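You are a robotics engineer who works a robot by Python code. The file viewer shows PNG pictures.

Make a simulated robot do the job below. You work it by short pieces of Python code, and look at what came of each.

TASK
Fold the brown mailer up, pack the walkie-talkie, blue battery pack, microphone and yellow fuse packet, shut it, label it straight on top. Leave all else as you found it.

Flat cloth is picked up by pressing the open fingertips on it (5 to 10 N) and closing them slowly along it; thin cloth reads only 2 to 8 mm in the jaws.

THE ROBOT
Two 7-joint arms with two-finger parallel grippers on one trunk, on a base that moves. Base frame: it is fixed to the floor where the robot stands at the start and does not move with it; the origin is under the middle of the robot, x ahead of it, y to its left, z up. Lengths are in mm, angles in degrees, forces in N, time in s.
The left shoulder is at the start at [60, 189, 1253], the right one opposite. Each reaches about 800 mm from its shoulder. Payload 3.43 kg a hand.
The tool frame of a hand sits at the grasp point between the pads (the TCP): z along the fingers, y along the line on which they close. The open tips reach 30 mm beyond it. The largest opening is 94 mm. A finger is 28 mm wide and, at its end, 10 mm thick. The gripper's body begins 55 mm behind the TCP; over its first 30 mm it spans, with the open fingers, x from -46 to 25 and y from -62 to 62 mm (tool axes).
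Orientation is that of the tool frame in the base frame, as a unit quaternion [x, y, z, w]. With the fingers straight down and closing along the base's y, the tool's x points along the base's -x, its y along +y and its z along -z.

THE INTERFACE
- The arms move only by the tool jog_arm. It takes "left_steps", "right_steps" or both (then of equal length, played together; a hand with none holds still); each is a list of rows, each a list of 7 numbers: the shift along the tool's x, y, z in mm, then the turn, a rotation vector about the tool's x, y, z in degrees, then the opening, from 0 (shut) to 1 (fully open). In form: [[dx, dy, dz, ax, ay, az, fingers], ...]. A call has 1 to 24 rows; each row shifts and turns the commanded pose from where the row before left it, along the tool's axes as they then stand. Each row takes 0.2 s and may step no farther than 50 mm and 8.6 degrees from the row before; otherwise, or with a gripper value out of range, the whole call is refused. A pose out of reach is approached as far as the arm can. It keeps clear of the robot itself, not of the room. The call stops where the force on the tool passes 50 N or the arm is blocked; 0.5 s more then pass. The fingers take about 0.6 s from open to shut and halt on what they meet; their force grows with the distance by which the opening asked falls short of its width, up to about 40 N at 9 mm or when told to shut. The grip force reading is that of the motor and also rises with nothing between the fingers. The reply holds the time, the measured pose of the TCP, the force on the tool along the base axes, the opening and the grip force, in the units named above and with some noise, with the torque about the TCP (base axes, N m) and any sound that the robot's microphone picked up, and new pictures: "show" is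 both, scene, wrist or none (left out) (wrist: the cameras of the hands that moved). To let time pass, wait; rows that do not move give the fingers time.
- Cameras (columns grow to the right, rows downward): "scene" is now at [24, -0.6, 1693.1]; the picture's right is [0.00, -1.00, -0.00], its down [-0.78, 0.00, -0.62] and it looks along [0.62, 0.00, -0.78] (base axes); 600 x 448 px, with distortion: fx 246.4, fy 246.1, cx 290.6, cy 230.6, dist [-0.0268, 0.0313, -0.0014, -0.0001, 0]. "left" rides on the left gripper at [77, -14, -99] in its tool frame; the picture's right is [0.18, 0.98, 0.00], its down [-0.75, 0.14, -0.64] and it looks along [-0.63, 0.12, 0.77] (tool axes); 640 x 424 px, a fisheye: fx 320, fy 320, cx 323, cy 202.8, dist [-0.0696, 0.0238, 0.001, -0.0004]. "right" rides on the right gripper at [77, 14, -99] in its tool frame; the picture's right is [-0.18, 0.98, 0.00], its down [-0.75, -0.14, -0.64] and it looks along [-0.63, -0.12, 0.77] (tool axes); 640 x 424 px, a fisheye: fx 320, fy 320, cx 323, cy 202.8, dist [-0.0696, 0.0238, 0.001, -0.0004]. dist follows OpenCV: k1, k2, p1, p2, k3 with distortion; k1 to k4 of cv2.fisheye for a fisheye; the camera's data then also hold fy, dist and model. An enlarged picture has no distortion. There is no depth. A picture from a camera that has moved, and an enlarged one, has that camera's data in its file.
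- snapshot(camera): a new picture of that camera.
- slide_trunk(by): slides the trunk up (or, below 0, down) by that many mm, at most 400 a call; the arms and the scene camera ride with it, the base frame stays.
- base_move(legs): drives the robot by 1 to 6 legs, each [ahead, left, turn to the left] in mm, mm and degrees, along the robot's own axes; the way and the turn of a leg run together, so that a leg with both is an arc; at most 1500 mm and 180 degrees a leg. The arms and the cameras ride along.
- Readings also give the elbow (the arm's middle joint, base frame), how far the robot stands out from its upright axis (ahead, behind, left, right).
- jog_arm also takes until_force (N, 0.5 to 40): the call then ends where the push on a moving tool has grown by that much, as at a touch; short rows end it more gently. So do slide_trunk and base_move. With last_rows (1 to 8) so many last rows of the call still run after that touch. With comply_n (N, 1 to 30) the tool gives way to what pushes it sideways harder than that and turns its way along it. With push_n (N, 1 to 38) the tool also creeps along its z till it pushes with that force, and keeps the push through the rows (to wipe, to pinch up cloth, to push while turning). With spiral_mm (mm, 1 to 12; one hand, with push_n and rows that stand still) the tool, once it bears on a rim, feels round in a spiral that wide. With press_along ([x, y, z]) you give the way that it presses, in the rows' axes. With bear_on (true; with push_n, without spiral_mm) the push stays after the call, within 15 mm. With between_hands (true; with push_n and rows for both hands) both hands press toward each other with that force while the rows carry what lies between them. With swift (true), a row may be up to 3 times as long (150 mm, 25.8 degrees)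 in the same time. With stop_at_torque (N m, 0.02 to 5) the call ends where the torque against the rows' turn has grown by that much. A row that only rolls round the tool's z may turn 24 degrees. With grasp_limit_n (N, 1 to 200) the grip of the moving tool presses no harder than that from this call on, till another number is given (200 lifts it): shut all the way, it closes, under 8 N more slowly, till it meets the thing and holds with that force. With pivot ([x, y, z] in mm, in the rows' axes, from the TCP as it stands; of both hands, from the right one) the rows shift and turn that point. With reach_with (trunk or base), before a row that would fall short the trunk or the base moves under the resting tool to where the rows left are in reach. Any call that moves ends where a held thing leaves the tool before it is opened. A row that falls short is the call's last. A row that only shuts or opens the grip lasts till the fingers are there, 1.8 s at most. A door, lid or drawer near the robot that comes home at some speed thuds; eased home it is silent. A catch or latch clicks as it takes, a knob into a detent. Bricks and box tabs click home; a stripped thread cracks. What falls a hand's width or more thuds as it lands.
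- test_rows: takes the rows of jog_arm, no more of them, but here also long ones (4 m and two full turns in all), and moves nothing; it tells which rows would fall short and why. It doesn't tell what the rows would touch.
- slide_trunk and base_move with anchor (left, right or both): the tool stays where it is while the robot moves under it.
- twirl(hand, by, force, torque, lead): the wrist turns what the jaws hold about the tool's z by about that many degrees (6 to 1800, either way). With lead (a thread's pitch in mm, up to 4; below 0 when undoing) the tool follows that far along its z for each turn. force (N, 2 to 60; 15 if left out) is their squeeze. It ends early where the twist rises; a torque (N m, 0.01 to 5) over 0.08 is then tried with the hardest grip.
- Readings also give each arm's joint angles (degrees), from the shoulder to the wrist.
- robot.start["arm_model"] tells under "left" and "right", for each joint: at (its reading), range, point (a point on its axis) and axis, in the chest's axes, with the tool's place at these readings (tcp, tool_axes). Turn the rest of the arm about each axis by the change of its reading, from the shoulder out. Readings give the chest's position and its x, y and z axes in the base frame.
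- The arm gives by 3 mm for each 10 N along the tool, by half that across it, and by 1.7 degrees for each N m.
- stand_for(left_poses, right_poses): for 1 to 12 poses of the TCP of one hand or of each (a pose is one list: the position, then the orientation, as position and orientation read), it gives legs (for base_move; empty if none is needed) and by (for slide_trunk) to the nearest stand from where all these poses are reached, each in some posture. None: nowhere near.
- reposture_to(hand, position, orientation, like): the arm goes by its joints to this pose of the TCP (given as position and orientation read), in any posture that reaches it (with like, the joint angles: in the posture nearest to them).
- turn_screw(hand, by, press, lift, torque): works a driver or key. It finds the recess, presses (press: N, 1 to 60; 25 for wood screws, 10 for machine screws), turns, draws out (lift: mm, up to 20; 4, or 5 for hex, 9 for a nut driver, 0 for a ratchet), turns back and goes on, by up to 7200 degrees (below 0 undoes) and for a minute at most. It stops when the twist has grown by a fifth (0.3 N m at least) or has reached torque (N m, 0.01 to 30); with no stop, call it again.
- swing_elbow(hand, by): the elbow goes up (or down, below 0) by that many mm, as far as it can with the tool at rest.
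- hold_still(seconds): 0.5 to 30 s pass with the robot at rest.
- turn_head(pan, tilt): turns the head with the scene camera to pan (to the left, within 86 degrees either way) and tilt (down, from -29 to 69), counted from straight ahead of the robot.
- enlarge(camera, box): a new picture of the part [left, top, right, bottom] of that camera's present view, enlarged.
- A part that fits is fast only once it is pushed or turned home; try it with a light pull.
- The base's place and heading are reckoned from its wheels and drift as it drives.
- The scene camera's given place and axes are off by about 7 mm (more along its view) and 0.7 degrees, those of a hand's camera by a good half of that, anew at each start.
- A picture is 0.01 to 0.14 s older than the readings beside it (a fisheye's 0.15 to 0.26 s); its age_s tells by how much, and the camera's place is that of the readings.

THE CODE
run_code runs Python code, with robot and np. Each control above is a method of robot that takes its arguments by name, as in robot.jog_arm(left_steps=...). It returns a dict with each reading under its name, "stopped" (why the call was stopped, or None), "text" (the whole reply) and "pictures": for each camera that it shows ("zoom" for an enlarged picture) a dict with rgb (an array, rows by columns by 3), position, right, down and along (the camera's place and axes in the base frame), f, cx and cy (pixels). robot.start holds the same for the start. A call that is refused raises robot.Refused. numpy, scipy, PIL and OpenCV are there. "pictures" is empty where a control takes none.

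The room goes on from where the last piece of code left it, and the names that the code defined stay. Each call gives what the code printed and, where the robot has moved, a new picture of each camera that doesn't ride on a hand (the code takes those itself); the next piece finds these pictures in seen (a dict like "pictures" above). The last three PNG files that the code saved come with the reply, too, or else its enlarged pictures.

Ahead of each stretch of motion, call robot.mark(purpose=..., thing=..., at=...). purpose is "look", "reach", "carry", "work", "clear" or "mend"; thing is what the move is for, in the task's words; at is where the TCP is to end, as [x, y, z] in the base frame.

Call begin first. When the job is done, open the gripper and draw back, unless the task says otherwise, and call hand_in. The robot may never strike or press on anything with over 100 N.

Request:
begin()

```text
The code runs in /workdir/runs/start0.
t: 0.0
left_position: [528.6, 111.8, 1019.4]
left_orientation: [-0.001, 1.0, -0.001, 0.0]
left_contact_force: [-0.1, 0.2, 0.6]
left_ft_torque: [0.0, -0.02, -0.02]
left_gripper_width: 94.2
left_finger_force: 0.1
left_joint angles: [-9.3, 52.2, 2.5, 86.1, 0.1, 39.0, 9.2]
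left_elbow: [331.7, 145.0, 1412.8]
right_position: [346.2, -228.1, 1034.5]
right_orientation: [0.001, 1.0, -0.001, 0.0]
right_contact_force: [-1.0, 0.0, 0.0]
right_ft_torque: [-0.01, -0.01, 0.02]
right_gripper_width: 93.9
right_finger_force: 0.1
right_joint angles: [7.7, 21.4, 20.5, 124.7, 0.0, 13.3, -7.7]
right_elbow: [244.9, -216.1, 1497.7]
trunk travel left (down, up): [-825.0, 165.0]
robot x, y, heading: [2.6, 1.2, -0.2]
stands out: [576.0, 230.0, 264.0, 289.0]
chest position: [2.0, -1.3, 1252.8]
chest axes: [[1.0, 0.0, -0.002], [0.0, 1.0, 0.0004], [0.002, -0.0004, 1.0]]
head pan, tilt: [0.0, 51.5]
at 0 s; pictures: scene
```

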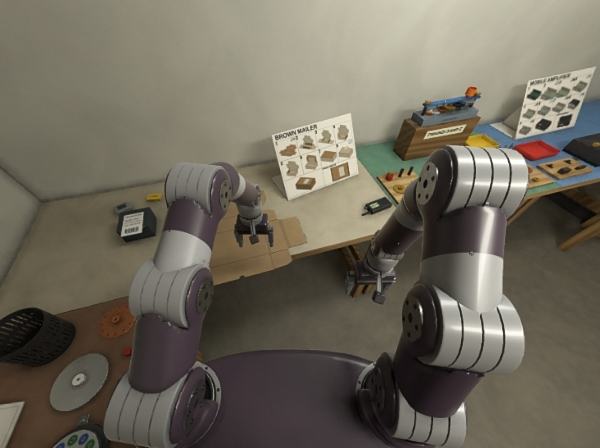

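```python
from PIL import Image
import json
print(robot.start.keys())
print({k:v for k,v in robot.start.items() if k not in ('pictures','text')})
def save(p,name):
    Image.fromarray(p['rgb']).save(name)
r=robot.enlarge(camera='scene',box=[265,105,370,205])
p=r['pictures']['zoom'];print({k:v for k,v in p.items() if k!='rgb'},p['rgb'].shape)
save(p,'a.png')
r=robot.enlarge(camera='scene',box=[90,160,330,310]); save(r['pictures']['zoom'],'b.png')
r=robot.snapshot(camera='left'); save(r['pictures']['left'],'c.png')
```

```text
dict_keys(['stopped', 'text', 't', 'left_position', 'left_orientation', 'left_contact_force', 'left_ft_torque', 'left_gripper_width', 'left_finger_force', 'left_joint angles', 'left_elbow', 'right_position', 'right_orientation', 'right_contact_force', 'right_ft_torque', 'right_gripper_width', 'right_finger_force', 'right_joint angles', 'right_elbow', 'trunk travel left (down, up)', 'robot x, y, heading', 'stands out', 'chest position', 'chest axes', 'head pan, tilt', 'pictures', 'arm_model'])
{'stopped': None, 't': 0.0, 'left_position': [528.6, 111.8, 1019.4], 'left_orientation': [-0.001, 1.0, -0.001, 0.0], 'left_contact_force': [-0.1, 0.2, 0.6], 'left_ft_torque': [0.0, -0.02, -0.02], 'left_gripper_width': 94.2, 'left_finger_force': 0.1, 'left_joint angles': [-9.3, 52.2, 2.5, 86.1, 0.1, 39.0, 9.2], 'left_elbow': [331.7, 145.0, 1412.8], 'right_position': [346.2, -228.1, 1034.5], 'right_orientation': [0.001, 1.0, -0.001, 0.0], 'right_contact_force': [-1.0, 0.0, 0.0], 'right_ft_torque': [-0.01, -0.01, 0.02], 'right_gripper_width': 93.9, 'right_finger_force': 0.1, 'right_joint angles': [7.7, 21.4, 20.5, 124.7, 0.0, 13.3, -7.7], 'right_elbow': [244.9, -216.1, 1497.7], 'trunk travel left (down, up)': [-825.0, 165.0], 'robot x, y, heading': [2.6, 1.2, -0.2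], 'stands out': [576.0, 230.0, 264.0, 289.0], 'chest position': [2.0, -1.3, 1252.8], 'chest axes': [[1.0, 0.0, -0.002], [0.0, 1.0, 0.0004], [0.002, -0.0004, 1.0]], 'head pan, tilt': [0.0, 51.5], 'arm_model': {'left': {'at': [-9.3, 52.21, 2.55, 86.13, 0.06, 39.0, 9.23], 'range': [[-129.0, 129.0], [-18.0, 155.0], [-26.0, 95.0], [2.0, 147.0], [-164.0, 164.0], [-115.0, 55.0], [-172.0, 172.0]], 'point': [[57.8, 189.3, -99.6], [57.6, 189.3, 0.4], [181.2, 169.1, 98.0], [328.8, 144.9, 161.6], [409.3, 131.7, 116.5], [524.1, 112.9, -26.0], [524.4, 112.8, -96.0]], 'axis': [[-0.002, 0.0004, 1.0], [0.1615, 0.9869, 0.0], [0.1615, 0.9869, 0.0], [0.1615, 0.9869, 0.0], [-0.6241, 0.1022, 0.7746], [0.1607, 0.987, -0.0007], [-0.0039, 0.0014, 1.0]], 'slides': [False, False, False, False, False, False, False], 'tcp': [524.9, 112.6, -231.0], 'tool_axes': [[-1.0, 0.0003, -0.0039], [0.0003, 1.0, -0.0014], [0.0039, -0.0014, -1.0]]}, 'right': {'at': [7.67, 21.39, 20.47, 124.74, 0.03, 13.35, -7.7], 'range': [[-129.0, 129.0], [-18.0, 155.0], [-26.0, 95.0], [2.0, 147.0], [-164.0, 164.0], [-115.0, 55.0], [-172.0, 172.0]], 'point': [[57.8, -188.4, -99.4], [57.6, -188.4, 0.6], [114.7, -196.0, 148.5], [245.1, -213.6, 243.9], [298.5, -220.8, 167.8], [341.1, -226.5, -11.0], [341.3, -226.6, -81.0]], 'axis': [[0.002, -0.0004, -1.0], [0.1334, 0.9911, -0.0001], [0.1334, 0.9911, -0.0001], [0.1334, 0.9911, -0.0001], [0.2315, -0.0313, -0.9723], [0.1339, 0.991, 0.0], [0.0028, -0.0004, -1.0]], 'slides': [False, False, False, False, False, False, False], 'tcp': [341.7, -226.6, -216.0], 'tool_axes': [[-1.0, -0.0001, -0.0028], [-0.0001, 1.0, -0.0004], [0.0028, -0.0004, -1.0]]}}}
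{'position': array([ 2.4000e+01, -6.0000e-01,  1.6931e+03]), 'right': array([ 1.e-04, -1.e+00, -4.e-04]), 'down': array([-7.842e-01,  1.000e-04, -6.205e-01]), 'along': array([ 6.205e-01,  4.000e-04, -7.842e-01]), 'f': 1095.1, 'cx': 179.7, 'cy': 560.5, 'age_s': 0.022} (447, 600, 3)
at 0 s; pictures: a.png, b.png, c.png
```

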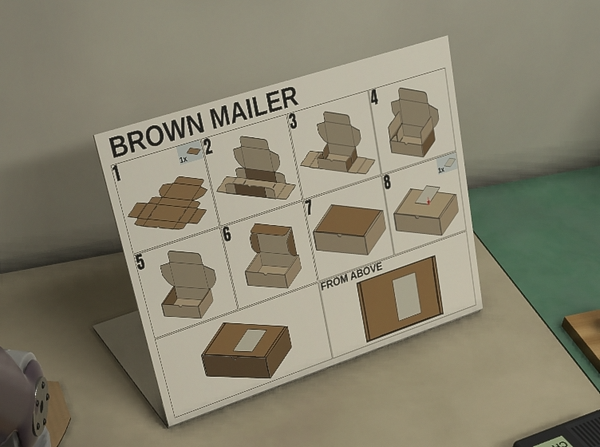

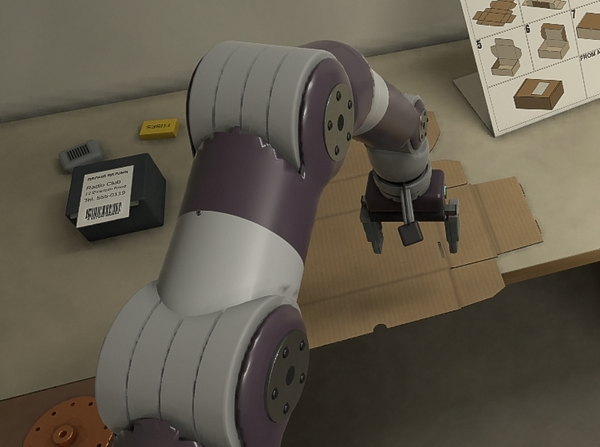

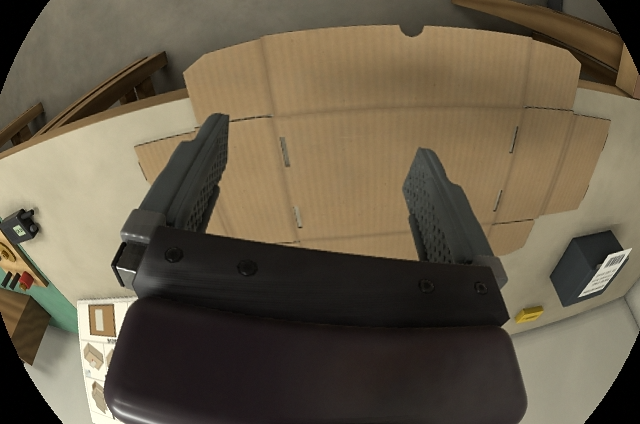

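```python
def zoom(cam,box,name=None):
    r=robot.enlarge(camera=cam,box=box)
    p=r['pictures']['zoom']
    if name: save(p,name)
    return p
p=zoom('scene',[275,128,320,165]); Image.fromarray(p['rgb']).resize((1200,894),Image.LANCZOS).save('a.png')
p=zoom('scene',[310,118,355,155]); Image.fromarray(p['rgb']).resize((1200,894),Image.LANCZOS).save('b.png')
p=zoom('scene',[280,143,360,200]); Image.fromarray(p['rgb']).resize((1200,894),Image.LANCZOS).save('c.png')
```

```text
at 0 s; pictures: a.png, b.png, c.png
```

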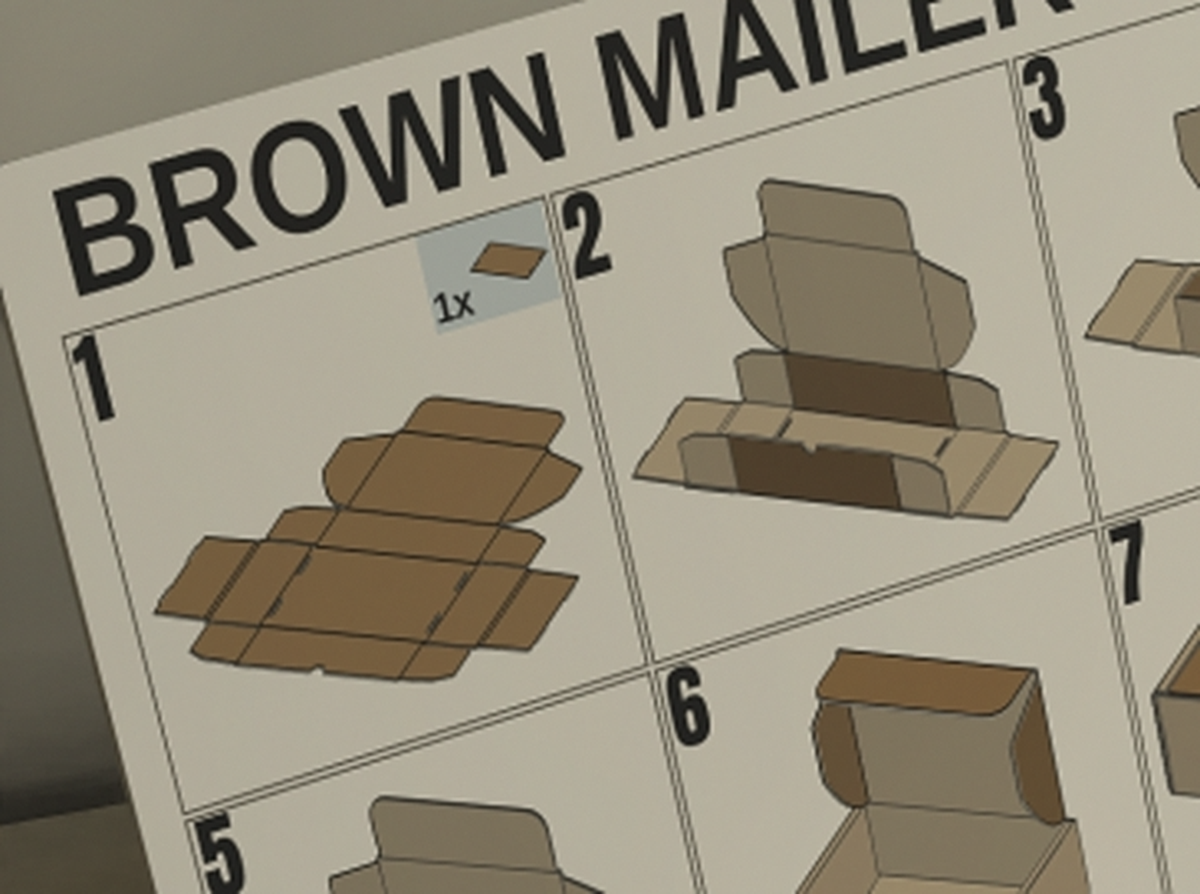

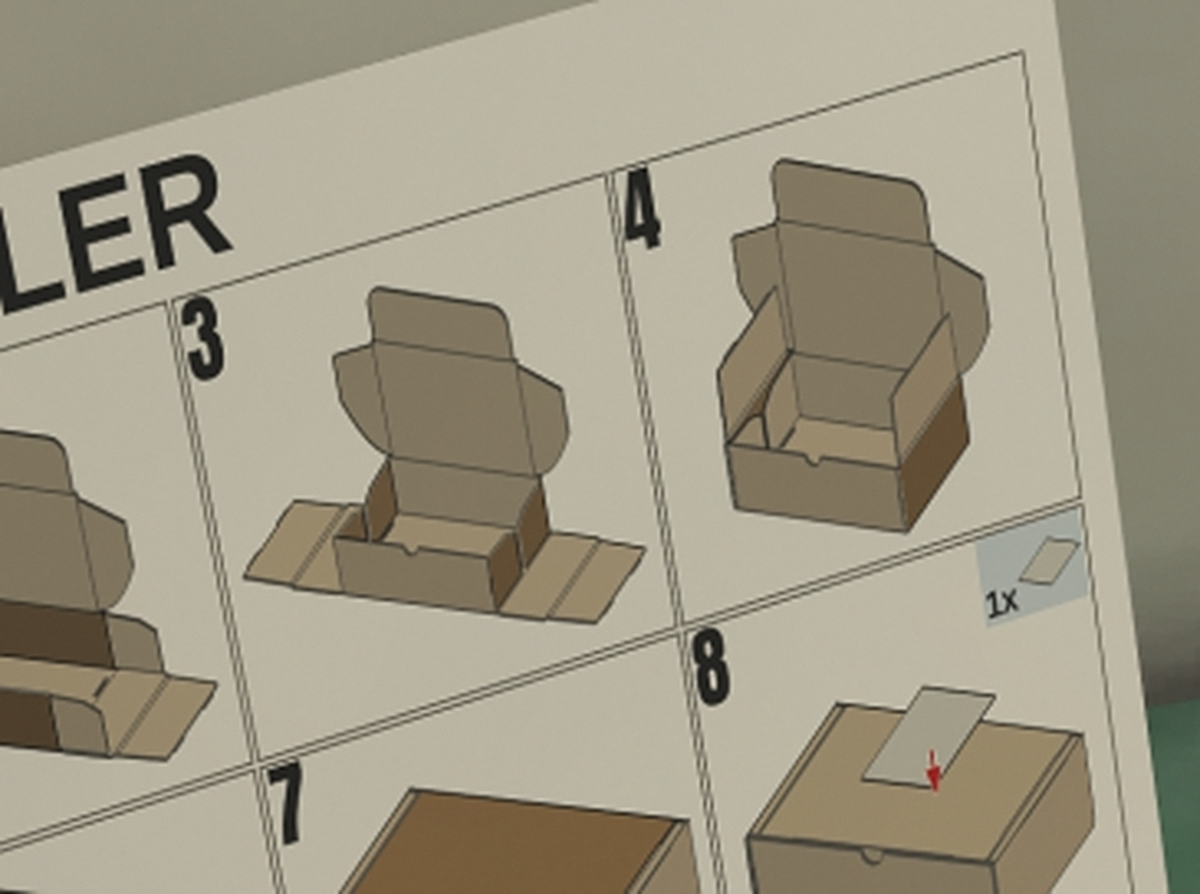

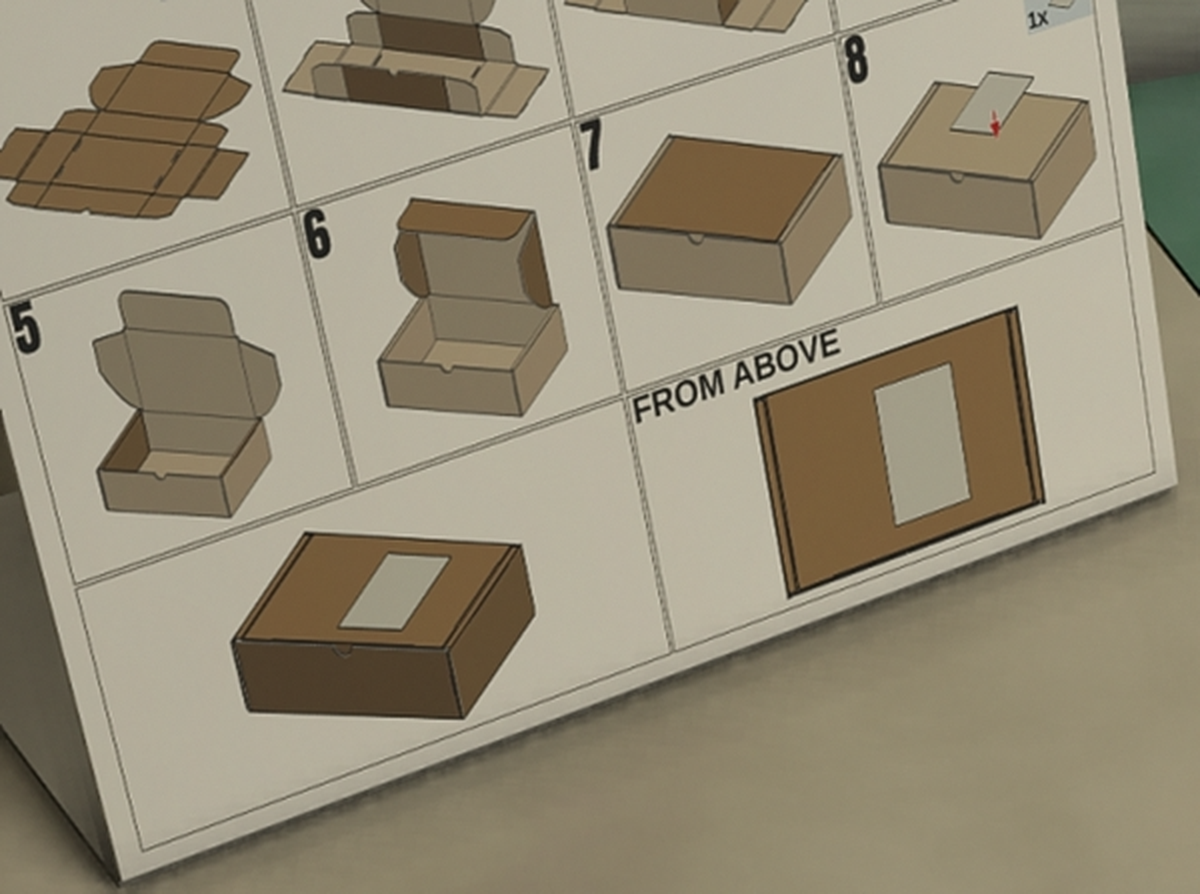

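```python
p=zoom('scene',[100,180,180,245]); Image.fromarray(p['rgb']).resize((1200,894),Image.LANCZOS).save('a.png')
p=zoom('scene',[340,160,430,230]); Image.fromarray(p['rgb']).resize((1200,894),Image.LANCZOS).save('b.png')
r=robot.snapshot(camera='right'); save(r['pictures']['right'],'c.png')
```

```text
at 0 s; pictures: a.png, b.png, c.png
```

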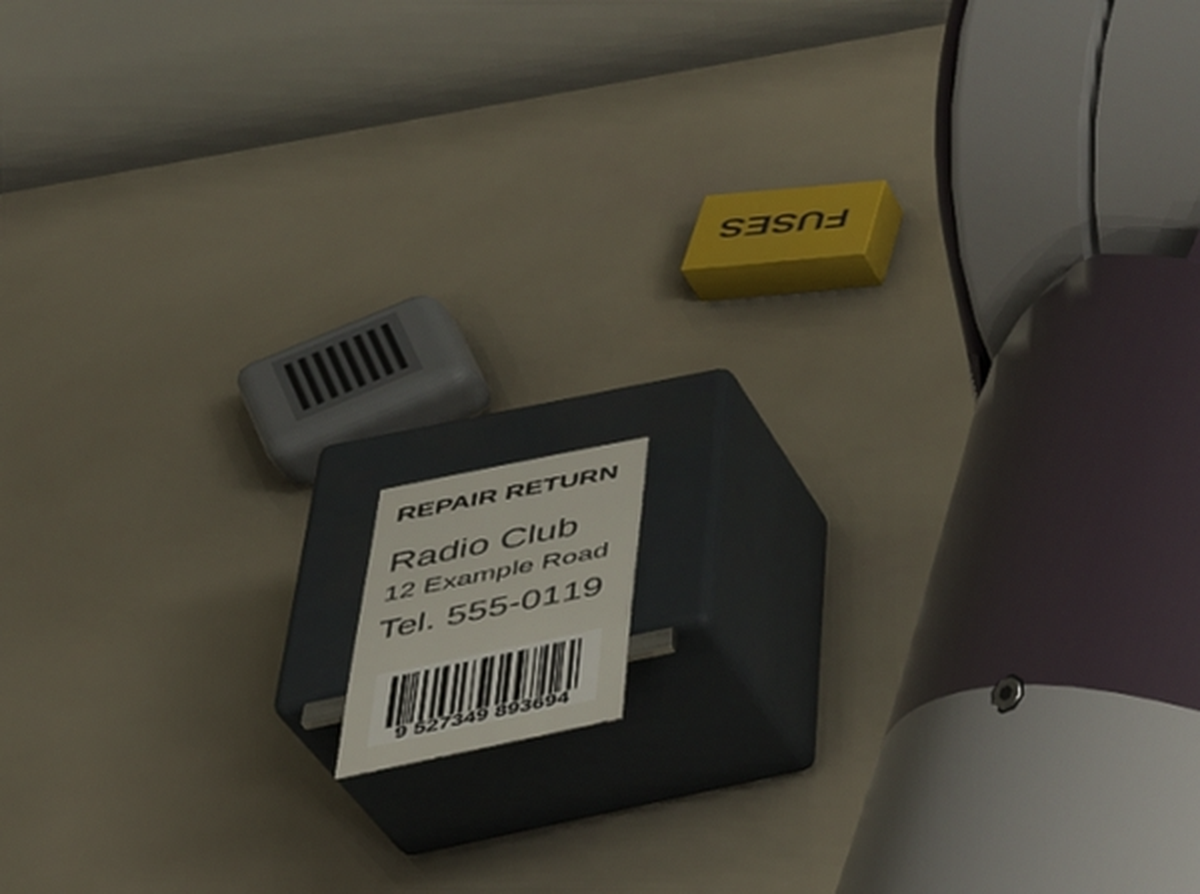

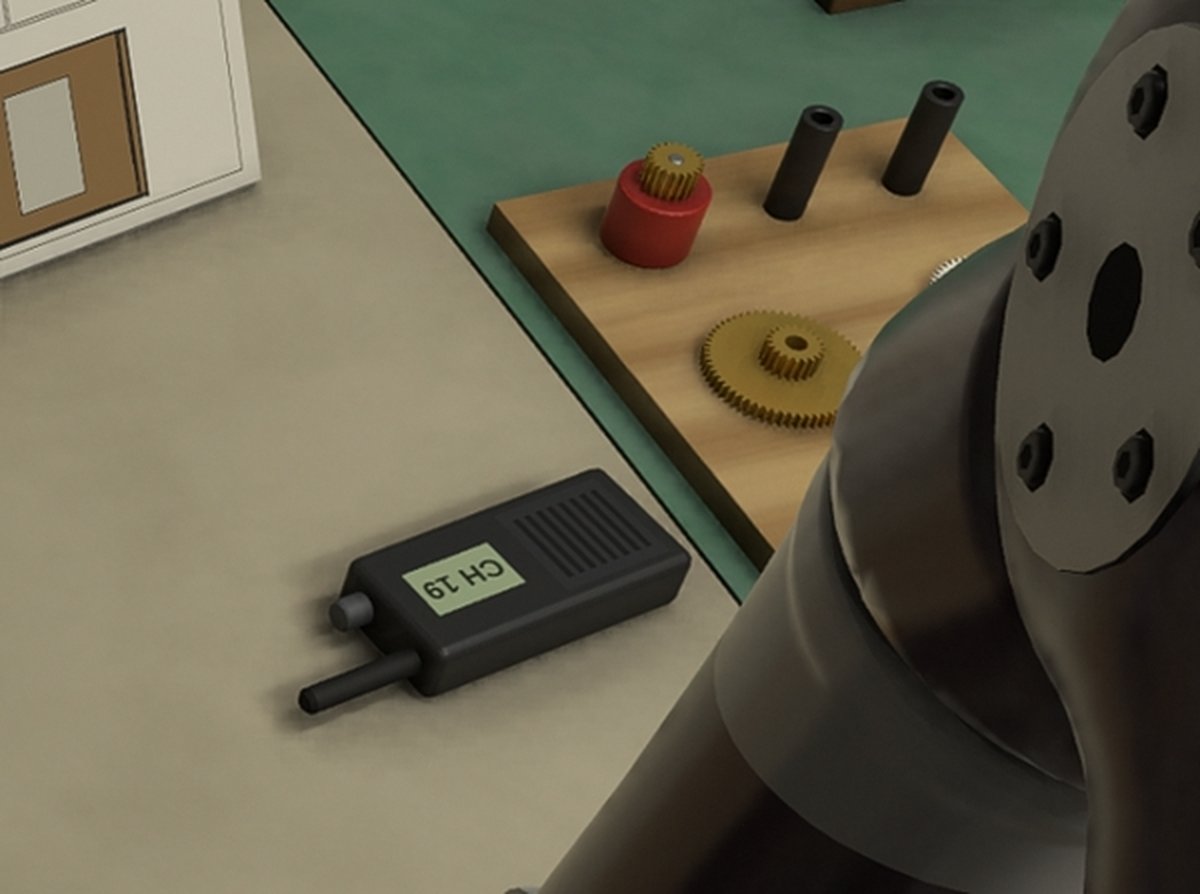

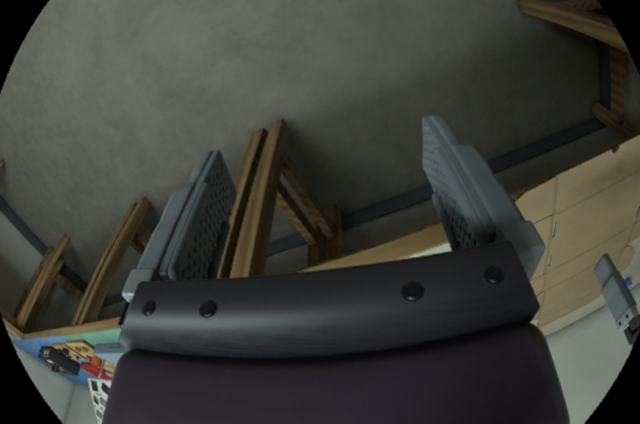

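```python
import cv2
from scipy.spatial.transform import Rotation as Rot
r=robot.snapshot(camera='left'); L0=r['pictures']['left']; print({k:v for k,v in L0.items() if k!='rgb'})
r=robot.snapshot(camera='scene'); S0=r['pictures']['scene']; print({k:v for k,v in S0.items() if k!='rgb'})
r=robot.snapshot(camera='right'); R0=r['pictures']['right']
def ray(p,u,v):
    f=p['f'];fy=p.get('fy',f)
    K=np.array([[f,0,p['cx']],[0,fy,p['cy']],[0,0,1.]])
    if 'dist' in p and p['dist'] is not None:
        if 'fish' in str(p.get('model','')):
            xd=np.array([(u-p['cx'])/f,(v-p['cy'])/fy]);rd=np.linalg.norm(xd);k=p['dist']
            th=rd
            for i in range(30):
                th=rd/(1+k[0]*th**2+k[1]*th**4+k[2]*th**6+k[3]*th**8)
            d=np.array([*(np.sin(th)*xd/max(rd,1e-9)),np.cos(th)])
        else:
            xy=cv2.undistortPoints(np.array([[[u,v]]],float),K,np.array(p['dist'],float))[0,0]
            d=np.array([xy[0],xy[1],1])
    else:
        d=np.array([(u-p['cx'])/f,(v-p['cy'])/fy,1])
    w=d[0]*np.array(p['right'])+d[1]*np.array(p['down'])+d[2]*np.array(p['along'])
    return np.array(p['position'],float),w/np.linalg.norm(w)
def projN(p,X):
    X=np.atleast_2d(np.array(X,float))-np.array(p['position'])
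    x=X@np.array(p['right']);y=X@np.array(p['down']);z=X@np.array(p['along'])
    f=p['f'];fy=p.get('fy',f)
    if 'dist' in p and p['dist'] is not None:
        k=p['dist']
        if 'fish' in str(p.get('model','')):
            r=np.hypot(x,y);th=np.arctan2(r,z)
            td=th*(1+k[0]*th**2+k[1]*th**4+k[2]*th**6+k[3]*th**8)
            a=td*x/np.maximum(r,1e-9);b=td*y/np.maximum(r,1e-9)
        else:
            a0=x/z;b0=y/z;r2=a0*a0+b0*b0;s=1+k[0]*r2+k[1]*r2**2+k[4]*r2**3
            a=a0*s+2*k[2]*a0*b0+k[3]*(r2+2*a0*a0);b=b0*s+k[2]*(r2+2*b0*b0)+2*k[3]*a0*b0
    else:
        a=x/z;b=y/z
    return np.stack([f*a+p['cx'],fy*b+p['cy']],1)
def proj(p,X): return projN(p,X)[0]
def onz(p,u,v,z):
    o,d=ray(p,u,v);return o+d*(z-o[2])/d[2]
def tri(*obs):
    A=np.zeros((3,3));b=np.zeros(3);rs=[ray(*o) for o in obs]
    for o,d in rs:
        M=np.eye(3)-np.outer(d,d);A+=M;b+=M@o
    X=np.linalg.solve(A,b)
    return X,[float(np.linalg.norm(np.cross(X-o,d))) for o,d in rs]
np.set_printoptions(precision=1,suppress=True,linewidth=150)
def big(p,name,s=2):
    h,w=p['rgb'].shape[:2]
    Image.fromarray(p['rgb']).resize((w*s,h*s),Image.LANCZOS).save(name)
ZL1=zoom('left',[120,10,400,200]);big(ZL1,'a.png')
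ZL2=zoom('left',[380,10,640,260]);big(ZL2,'b.png')
ZS1=zoom('scene',[200,190,320,290]);big(ZS1,'c.png')
print(ZL1['rgb'].shape,ZL2['rgb'].shape,ZS1['rgb'].shape)
```

```text
{'position': array([ 450.8,   98.5, 1119.5]), 'right': array([-0.183 ,  0.9831, -0.002 ]), 'down': array([0.7538, 0.1416, 0.6416]), 'along': array([ 0.6311,  0.1159, -0.7671]), 'f': 320.0, 'cx': 323.0, 'cy': 202.8, 'fy': 320.0, 'dist': array([-0.0696,  0.0238,  0.001 , -0.0004]), 'model': 'fisheye', 'age_s': 0.219}
{'position': array([ 2.4000e+01, -6.0000e-01,  1.6931e+03]), 'right': array([ 1.e-04, -1.e+00, -4.e-04]), 'down': array([-7.842e-01,  1.000e-04, -6.205e-01]), 'along': array([ 6.205e-01,  4.000e-04, -7.842e-01]), 'f': 246.4, 'cx': 290.6, 'cy': 230.6, 'fy': 246.1, 'dist': array([-0.0268,  0.0313, -0.0014, -0.0001,  0.    ]), 'model': 'radial', 'age_s': 0.022}
(640, 640, 3) (640, 640, 3) (447, 600, 3)
at 0 s; pictures: a.png, b.png, c.png
```

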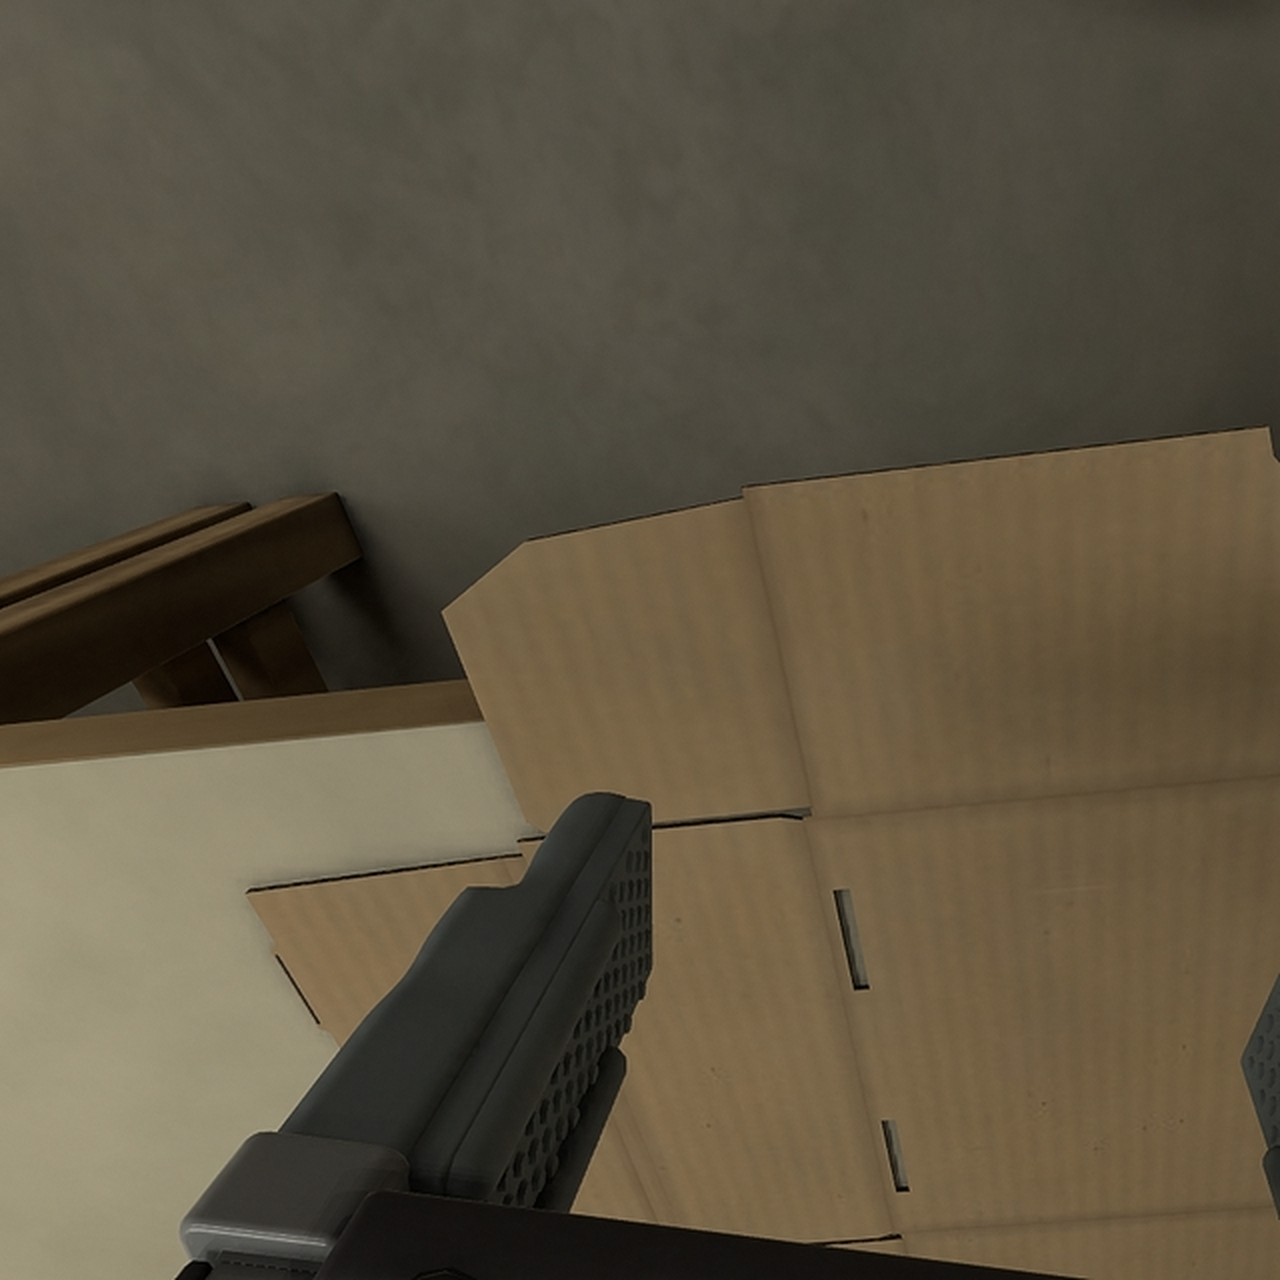

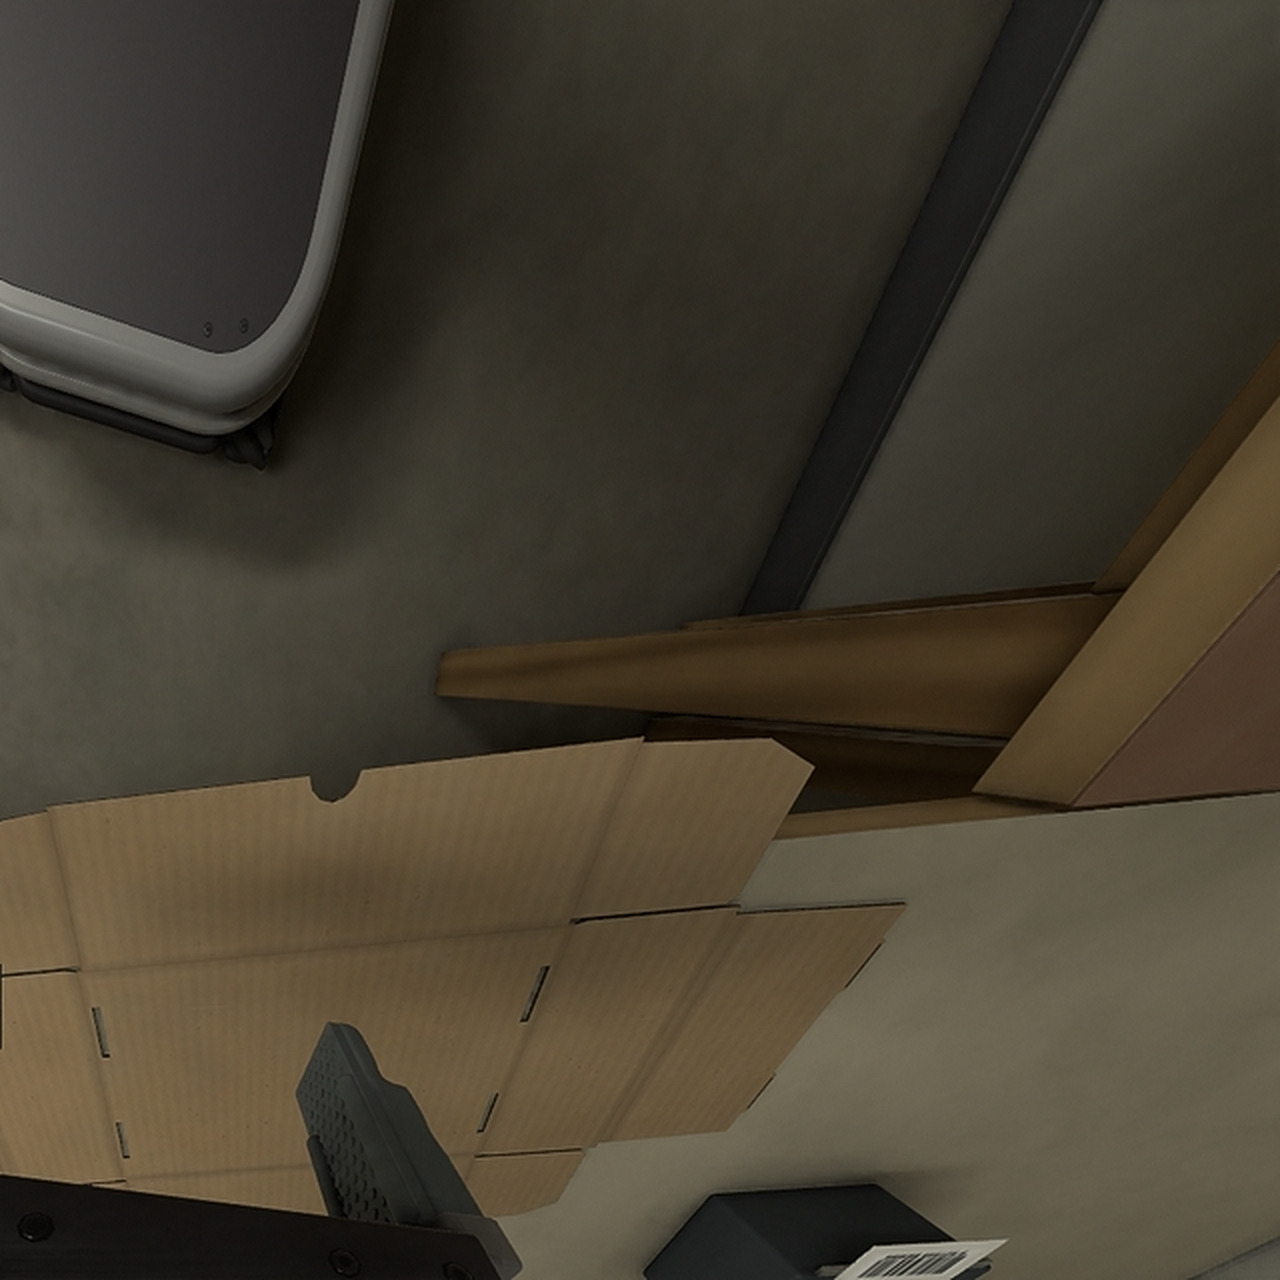

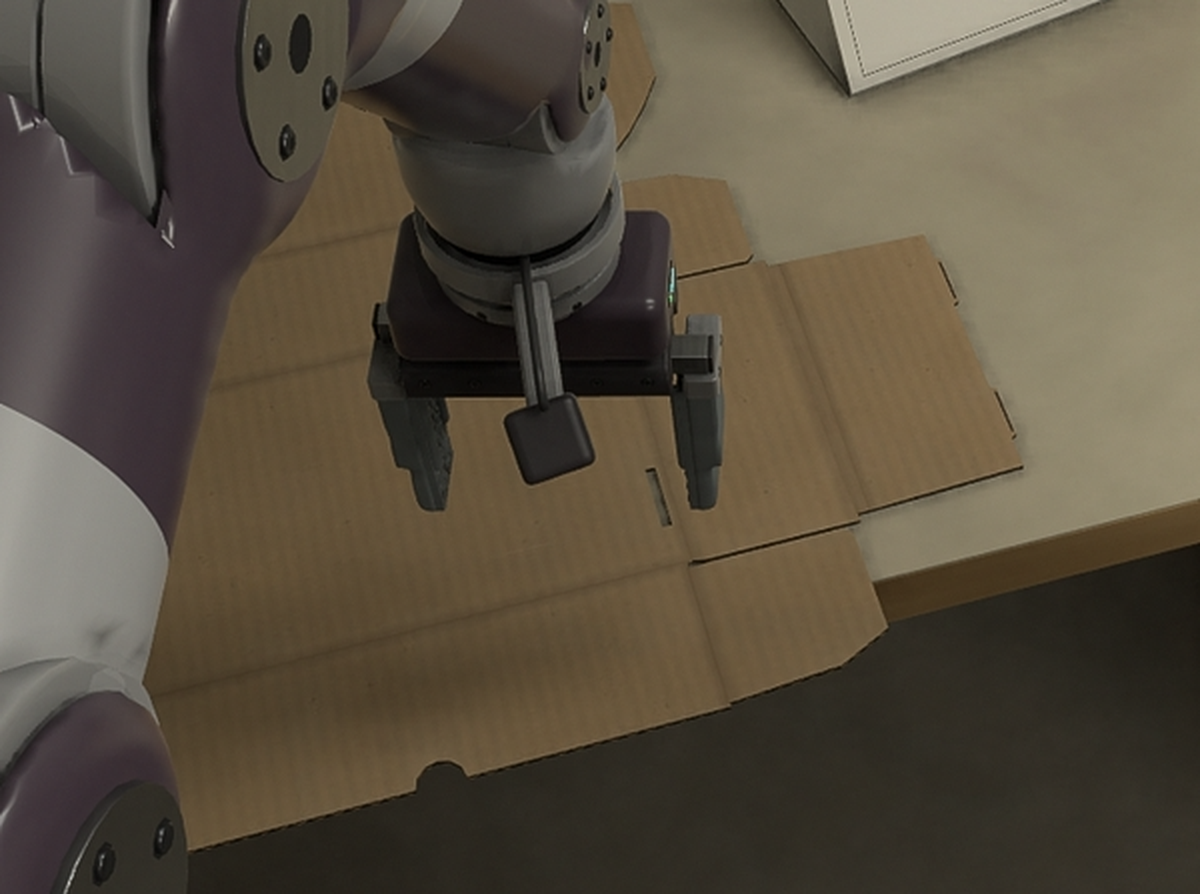

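```python
pairs=[((744,487),(730,708)),((442,611),(887,628)),((527,541),(841,666)),((247,891),(1022,466)),((842,890),(665,525)),((861,989),(651,468)),((810,815),(690,563)),((1269,428),(468,776))]
for a,b in pairs:
    print(tri((ZL1,a[0]/2,a[1]/2),(ZS1,b[0]/2,b[1]/2)))
```

```text
(array([500. ,  58.7, 852.3]), [4.453449155858305, 4.453449155858353])
(array([534.8,  -8. , 863. ]), [3.715052147343227, 3.715052147343187])
(array([517.6,  11.6, 859.3]), [3.9430167907905704, 3.943016790790523])
(array([617.5, -69.2, 867.7]), [1.6057547705620314, 1.605754770561959])
(array([577.5,  90.5, 881.9]), [4.549464335006455, 4.549464335006519])
(array([588.7,  97.1, 908.9]), [3.208738422487822, 3.2087384224879947])
(array([567.5,  79.7, 865.3]), [4.246791307384754, 4.246791307384819])
(array([472.1, 173. , 836.1]), [2.8337120149502817, 2.833712014950359])
at 0 s; pictures: none, as the robot has not moved
```

```python
ZR1=zoom('right',[500,130,640,350]);big(ZR1,'a.png')
ZR2=zoom('right',[260,190,480,300]);big(ZR2,'b.png')
ZL3=zoom('left',[500,210,640,340]);big(ZL3,'c.png')
print({k:v for k,v in ZR1.items() if k!='rgb'})
```

```text
{'position': array([ 266.6, -212.4, 1134.3]), 'right': array([ 0.2,  1. , -0. ]), 'down': array([ 0.8, -0.1,  0.6]), 'along': array([ 0.6, -0.1, -0.8]), 'f': 250.9, 'cx': 101.8, 'cy': 101.8, 'age_s': 0.197}
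at 0 s; pictures: a.png, b.png, c.png
```

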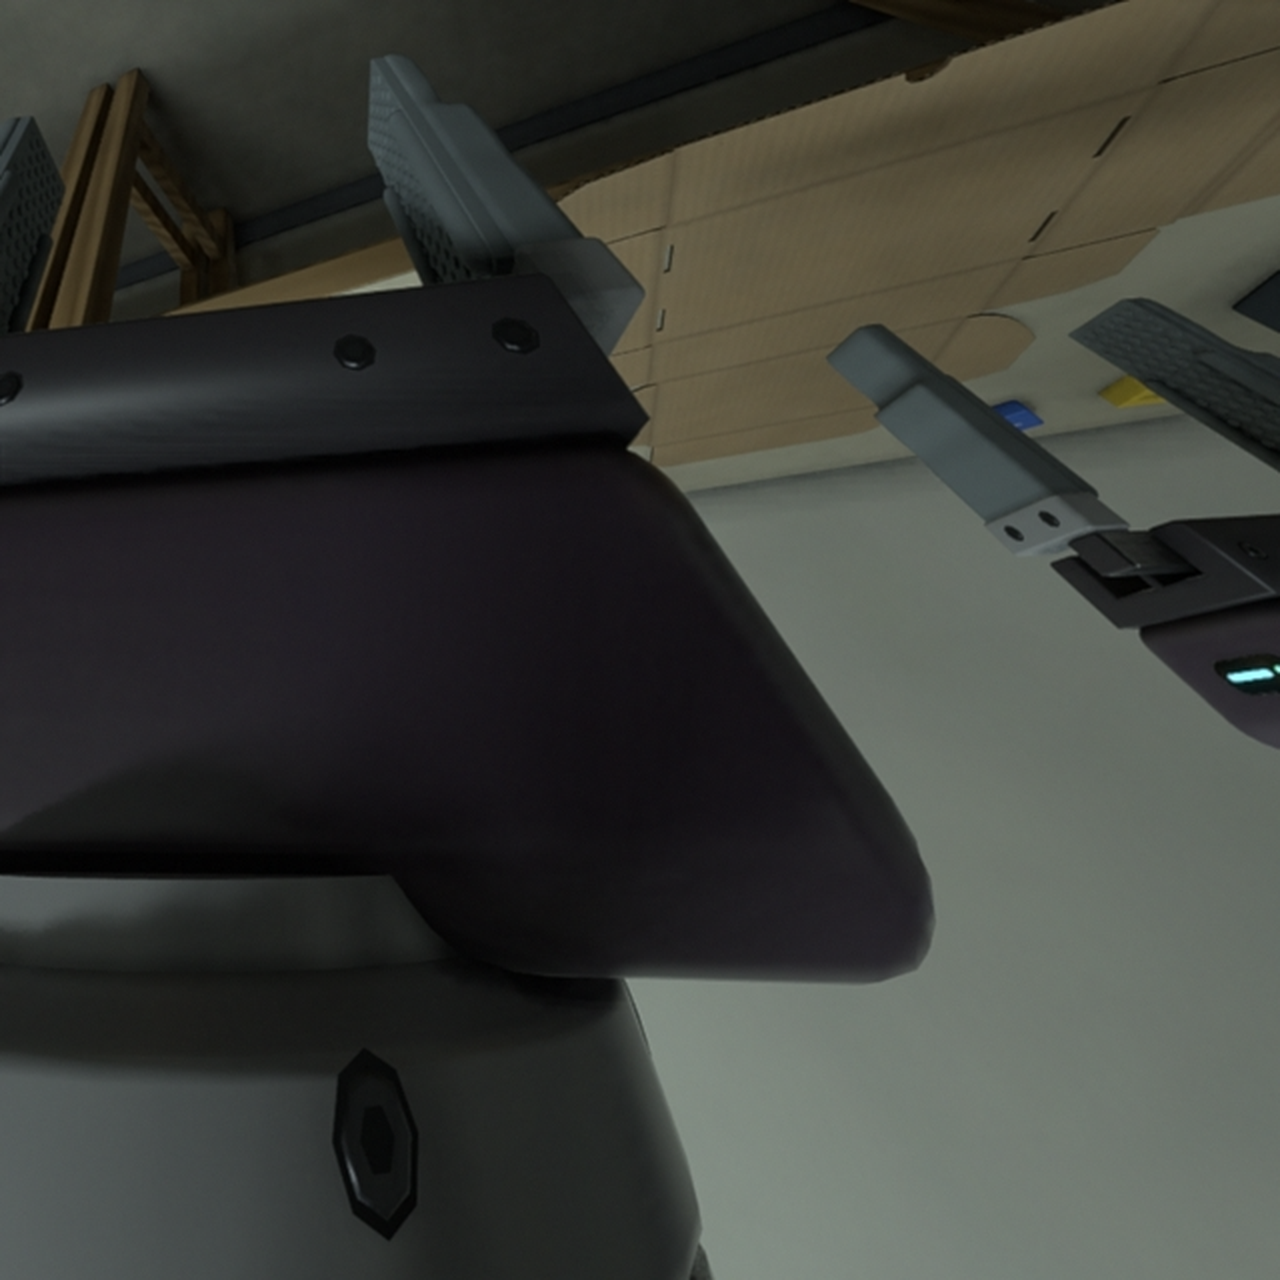

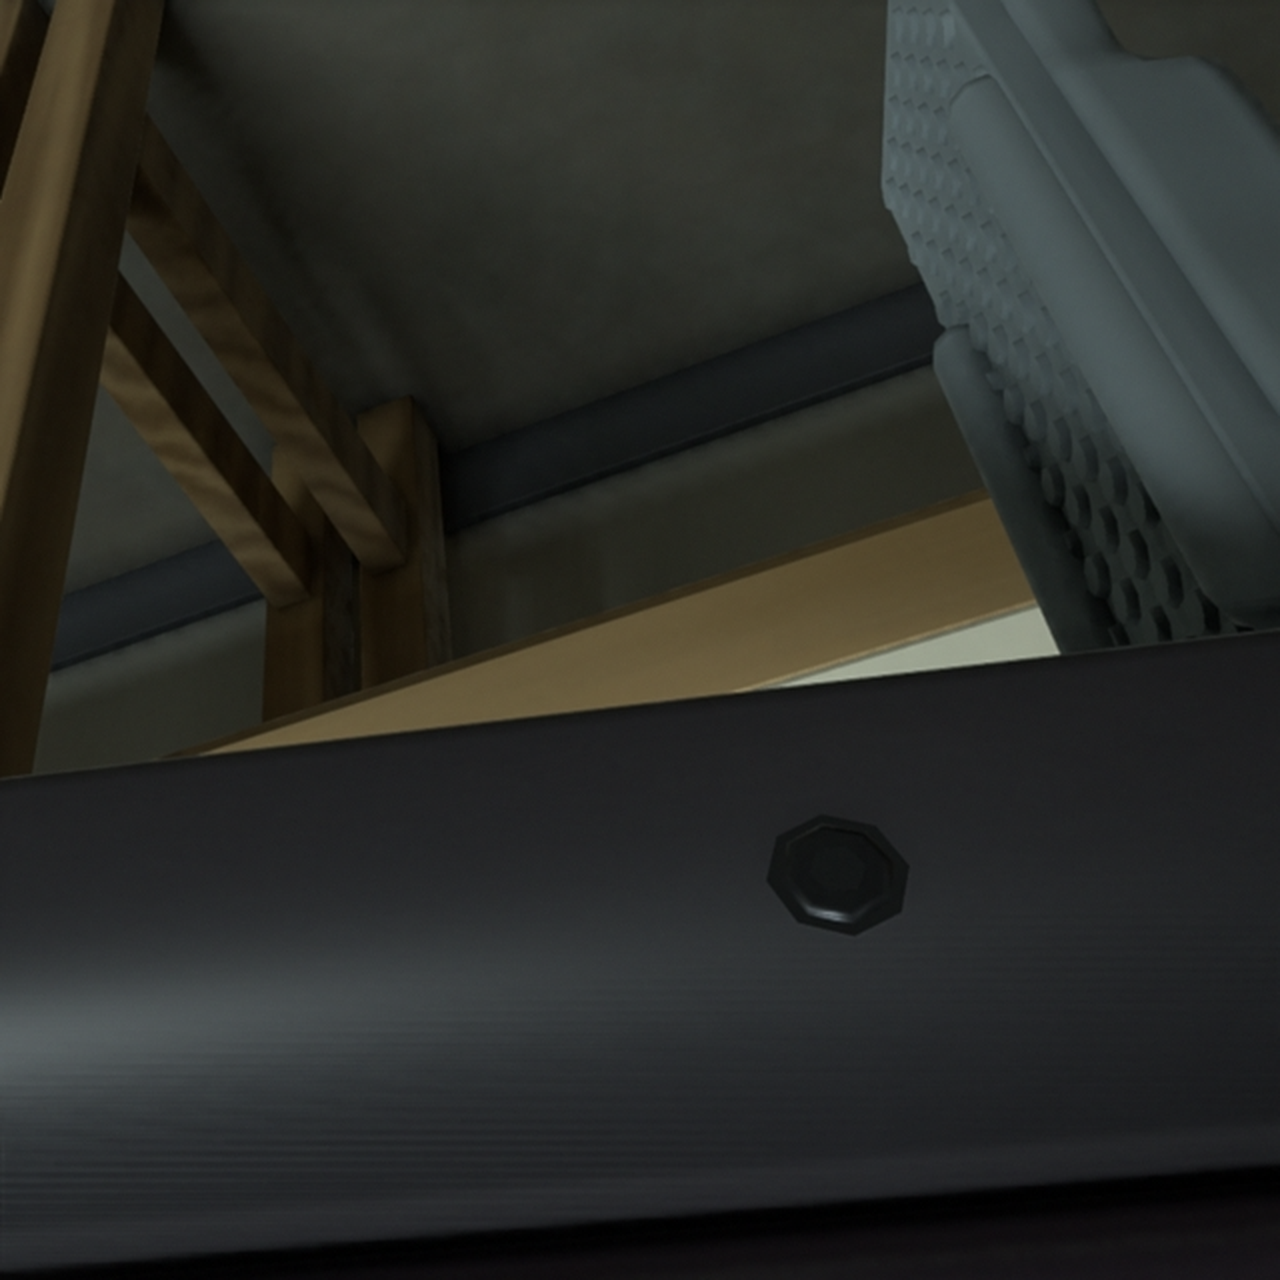

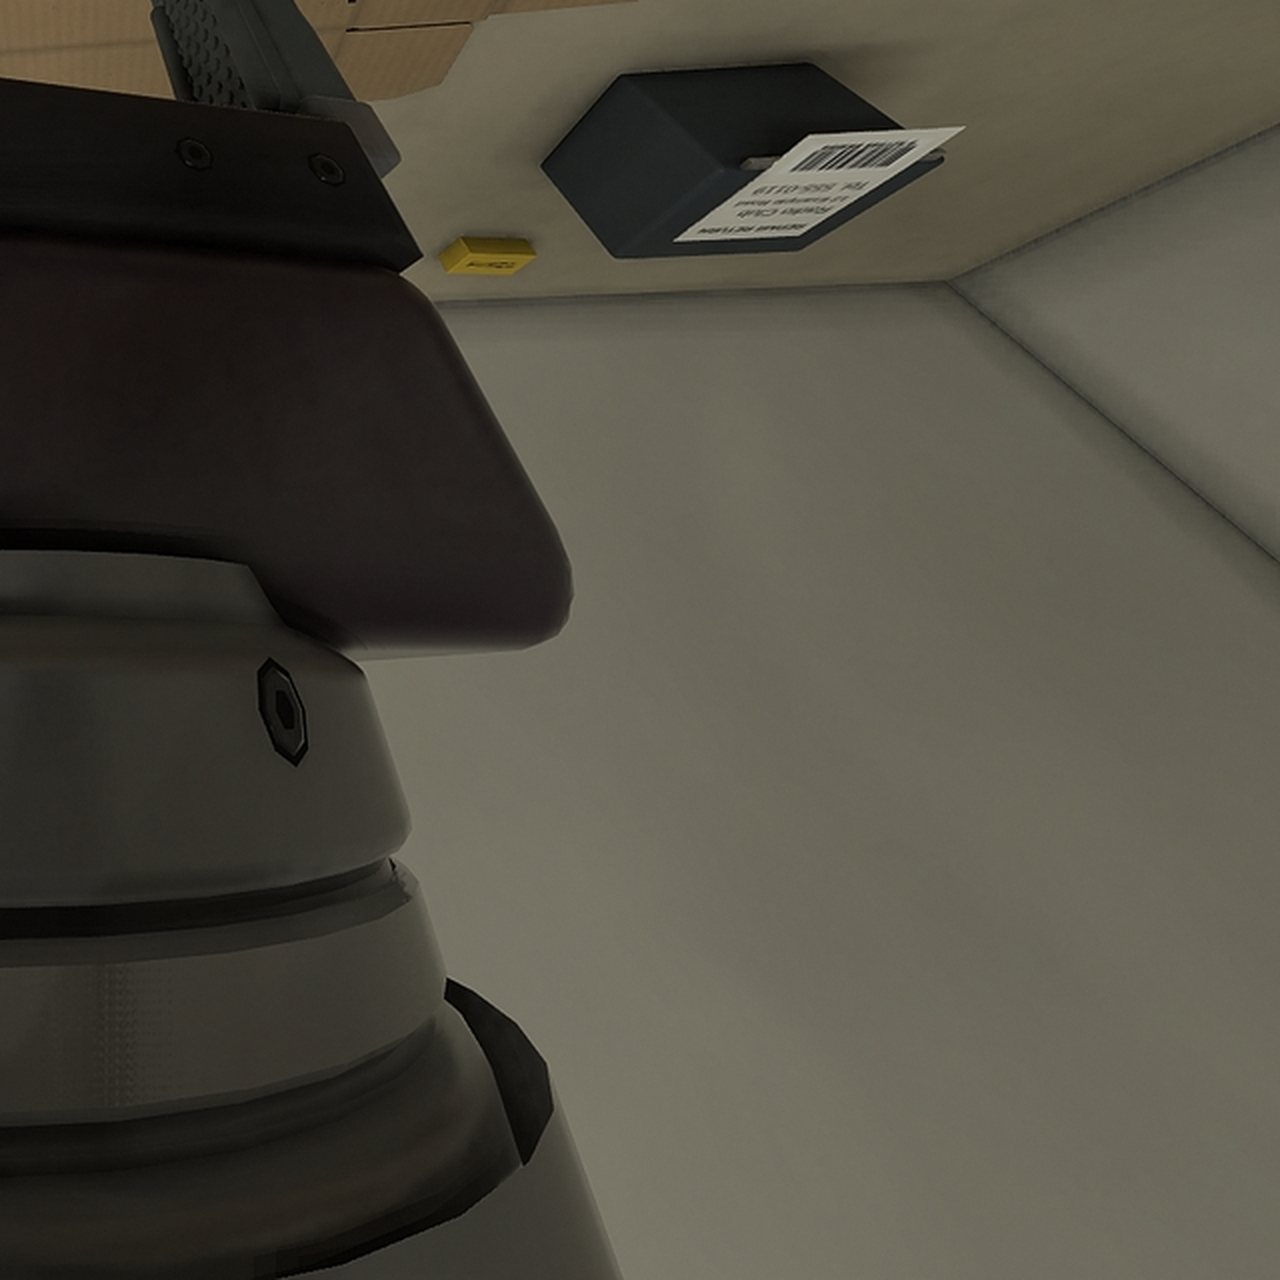

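```python
def h(p,u,v,s=2): return (p,u/s,v/s)
print(tri(h(ZL1,744,487),h(ZS1,730,708),h(ZR1,676,149)))
print(tri(h(ZL1,842,890),h(ZS1,665,525),h(ZR1,670,244)))
print(tri(h(ZL1,861,989),h(ZS1,651,468),h(ZR1,667,270)))
print(tri(h(ZL1,888,1121),h(ZR1,662,310)))
print(tri(h(ZL1,902,1190),h(ZR1,660,331)))
print(tri(h(ZL2,545,967),h(ZR1,1129,116)))
print(tri(h(ZL2,525,1020),h(ZR1,1097,155)))
print(tri(h(ZL2,494,1094),h(ZR1,1055,211)))
print(tri(h(ZL2,481,1131),h(ZR1,1032,241)))
print(tri(h(ZL2,583,1150),h(ZR1,1157,229)))
```

```text
(array([499.9,  58.4, 857.9]), [2.9671501993484797, 6.329265005064699, 3.762311977124662])
(array([594. ,  90.2, 858.2]), [3.5129511158875797, 6.904780102169067, 3.949303539457143])
(array([625.3,  99. , 858.7]), [3.3347492532762546, 6.3647321176027205, 3.477016730447462])
(array([675.6, 109.4, 862.3]), [2.0117811997980724, 2.011781199798101])
(array([705.7, 118.1, 863. ]), [2.36569892087045, 2.365698920870157])
(array([524.5, 312.7, 864.7]), [1.7726726365560046, 1.7726726365561425])
(array([554.7, 321.1, 864.7]), [1.0136881844198966, 1.013688184419746])
(array([603. , 331.7, 867.3]), [0.8650989570535554, 0.8650989570536294])
(array([632.5, 339.9, 867.9]), [0.2861102519549128, 0.2861102519548566])
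(array([633.6, 414.5, 869.3]), [0.45042801685153977, 0.4504280168516265])
at 0 s; pictures: none, as the robot has not moved
```

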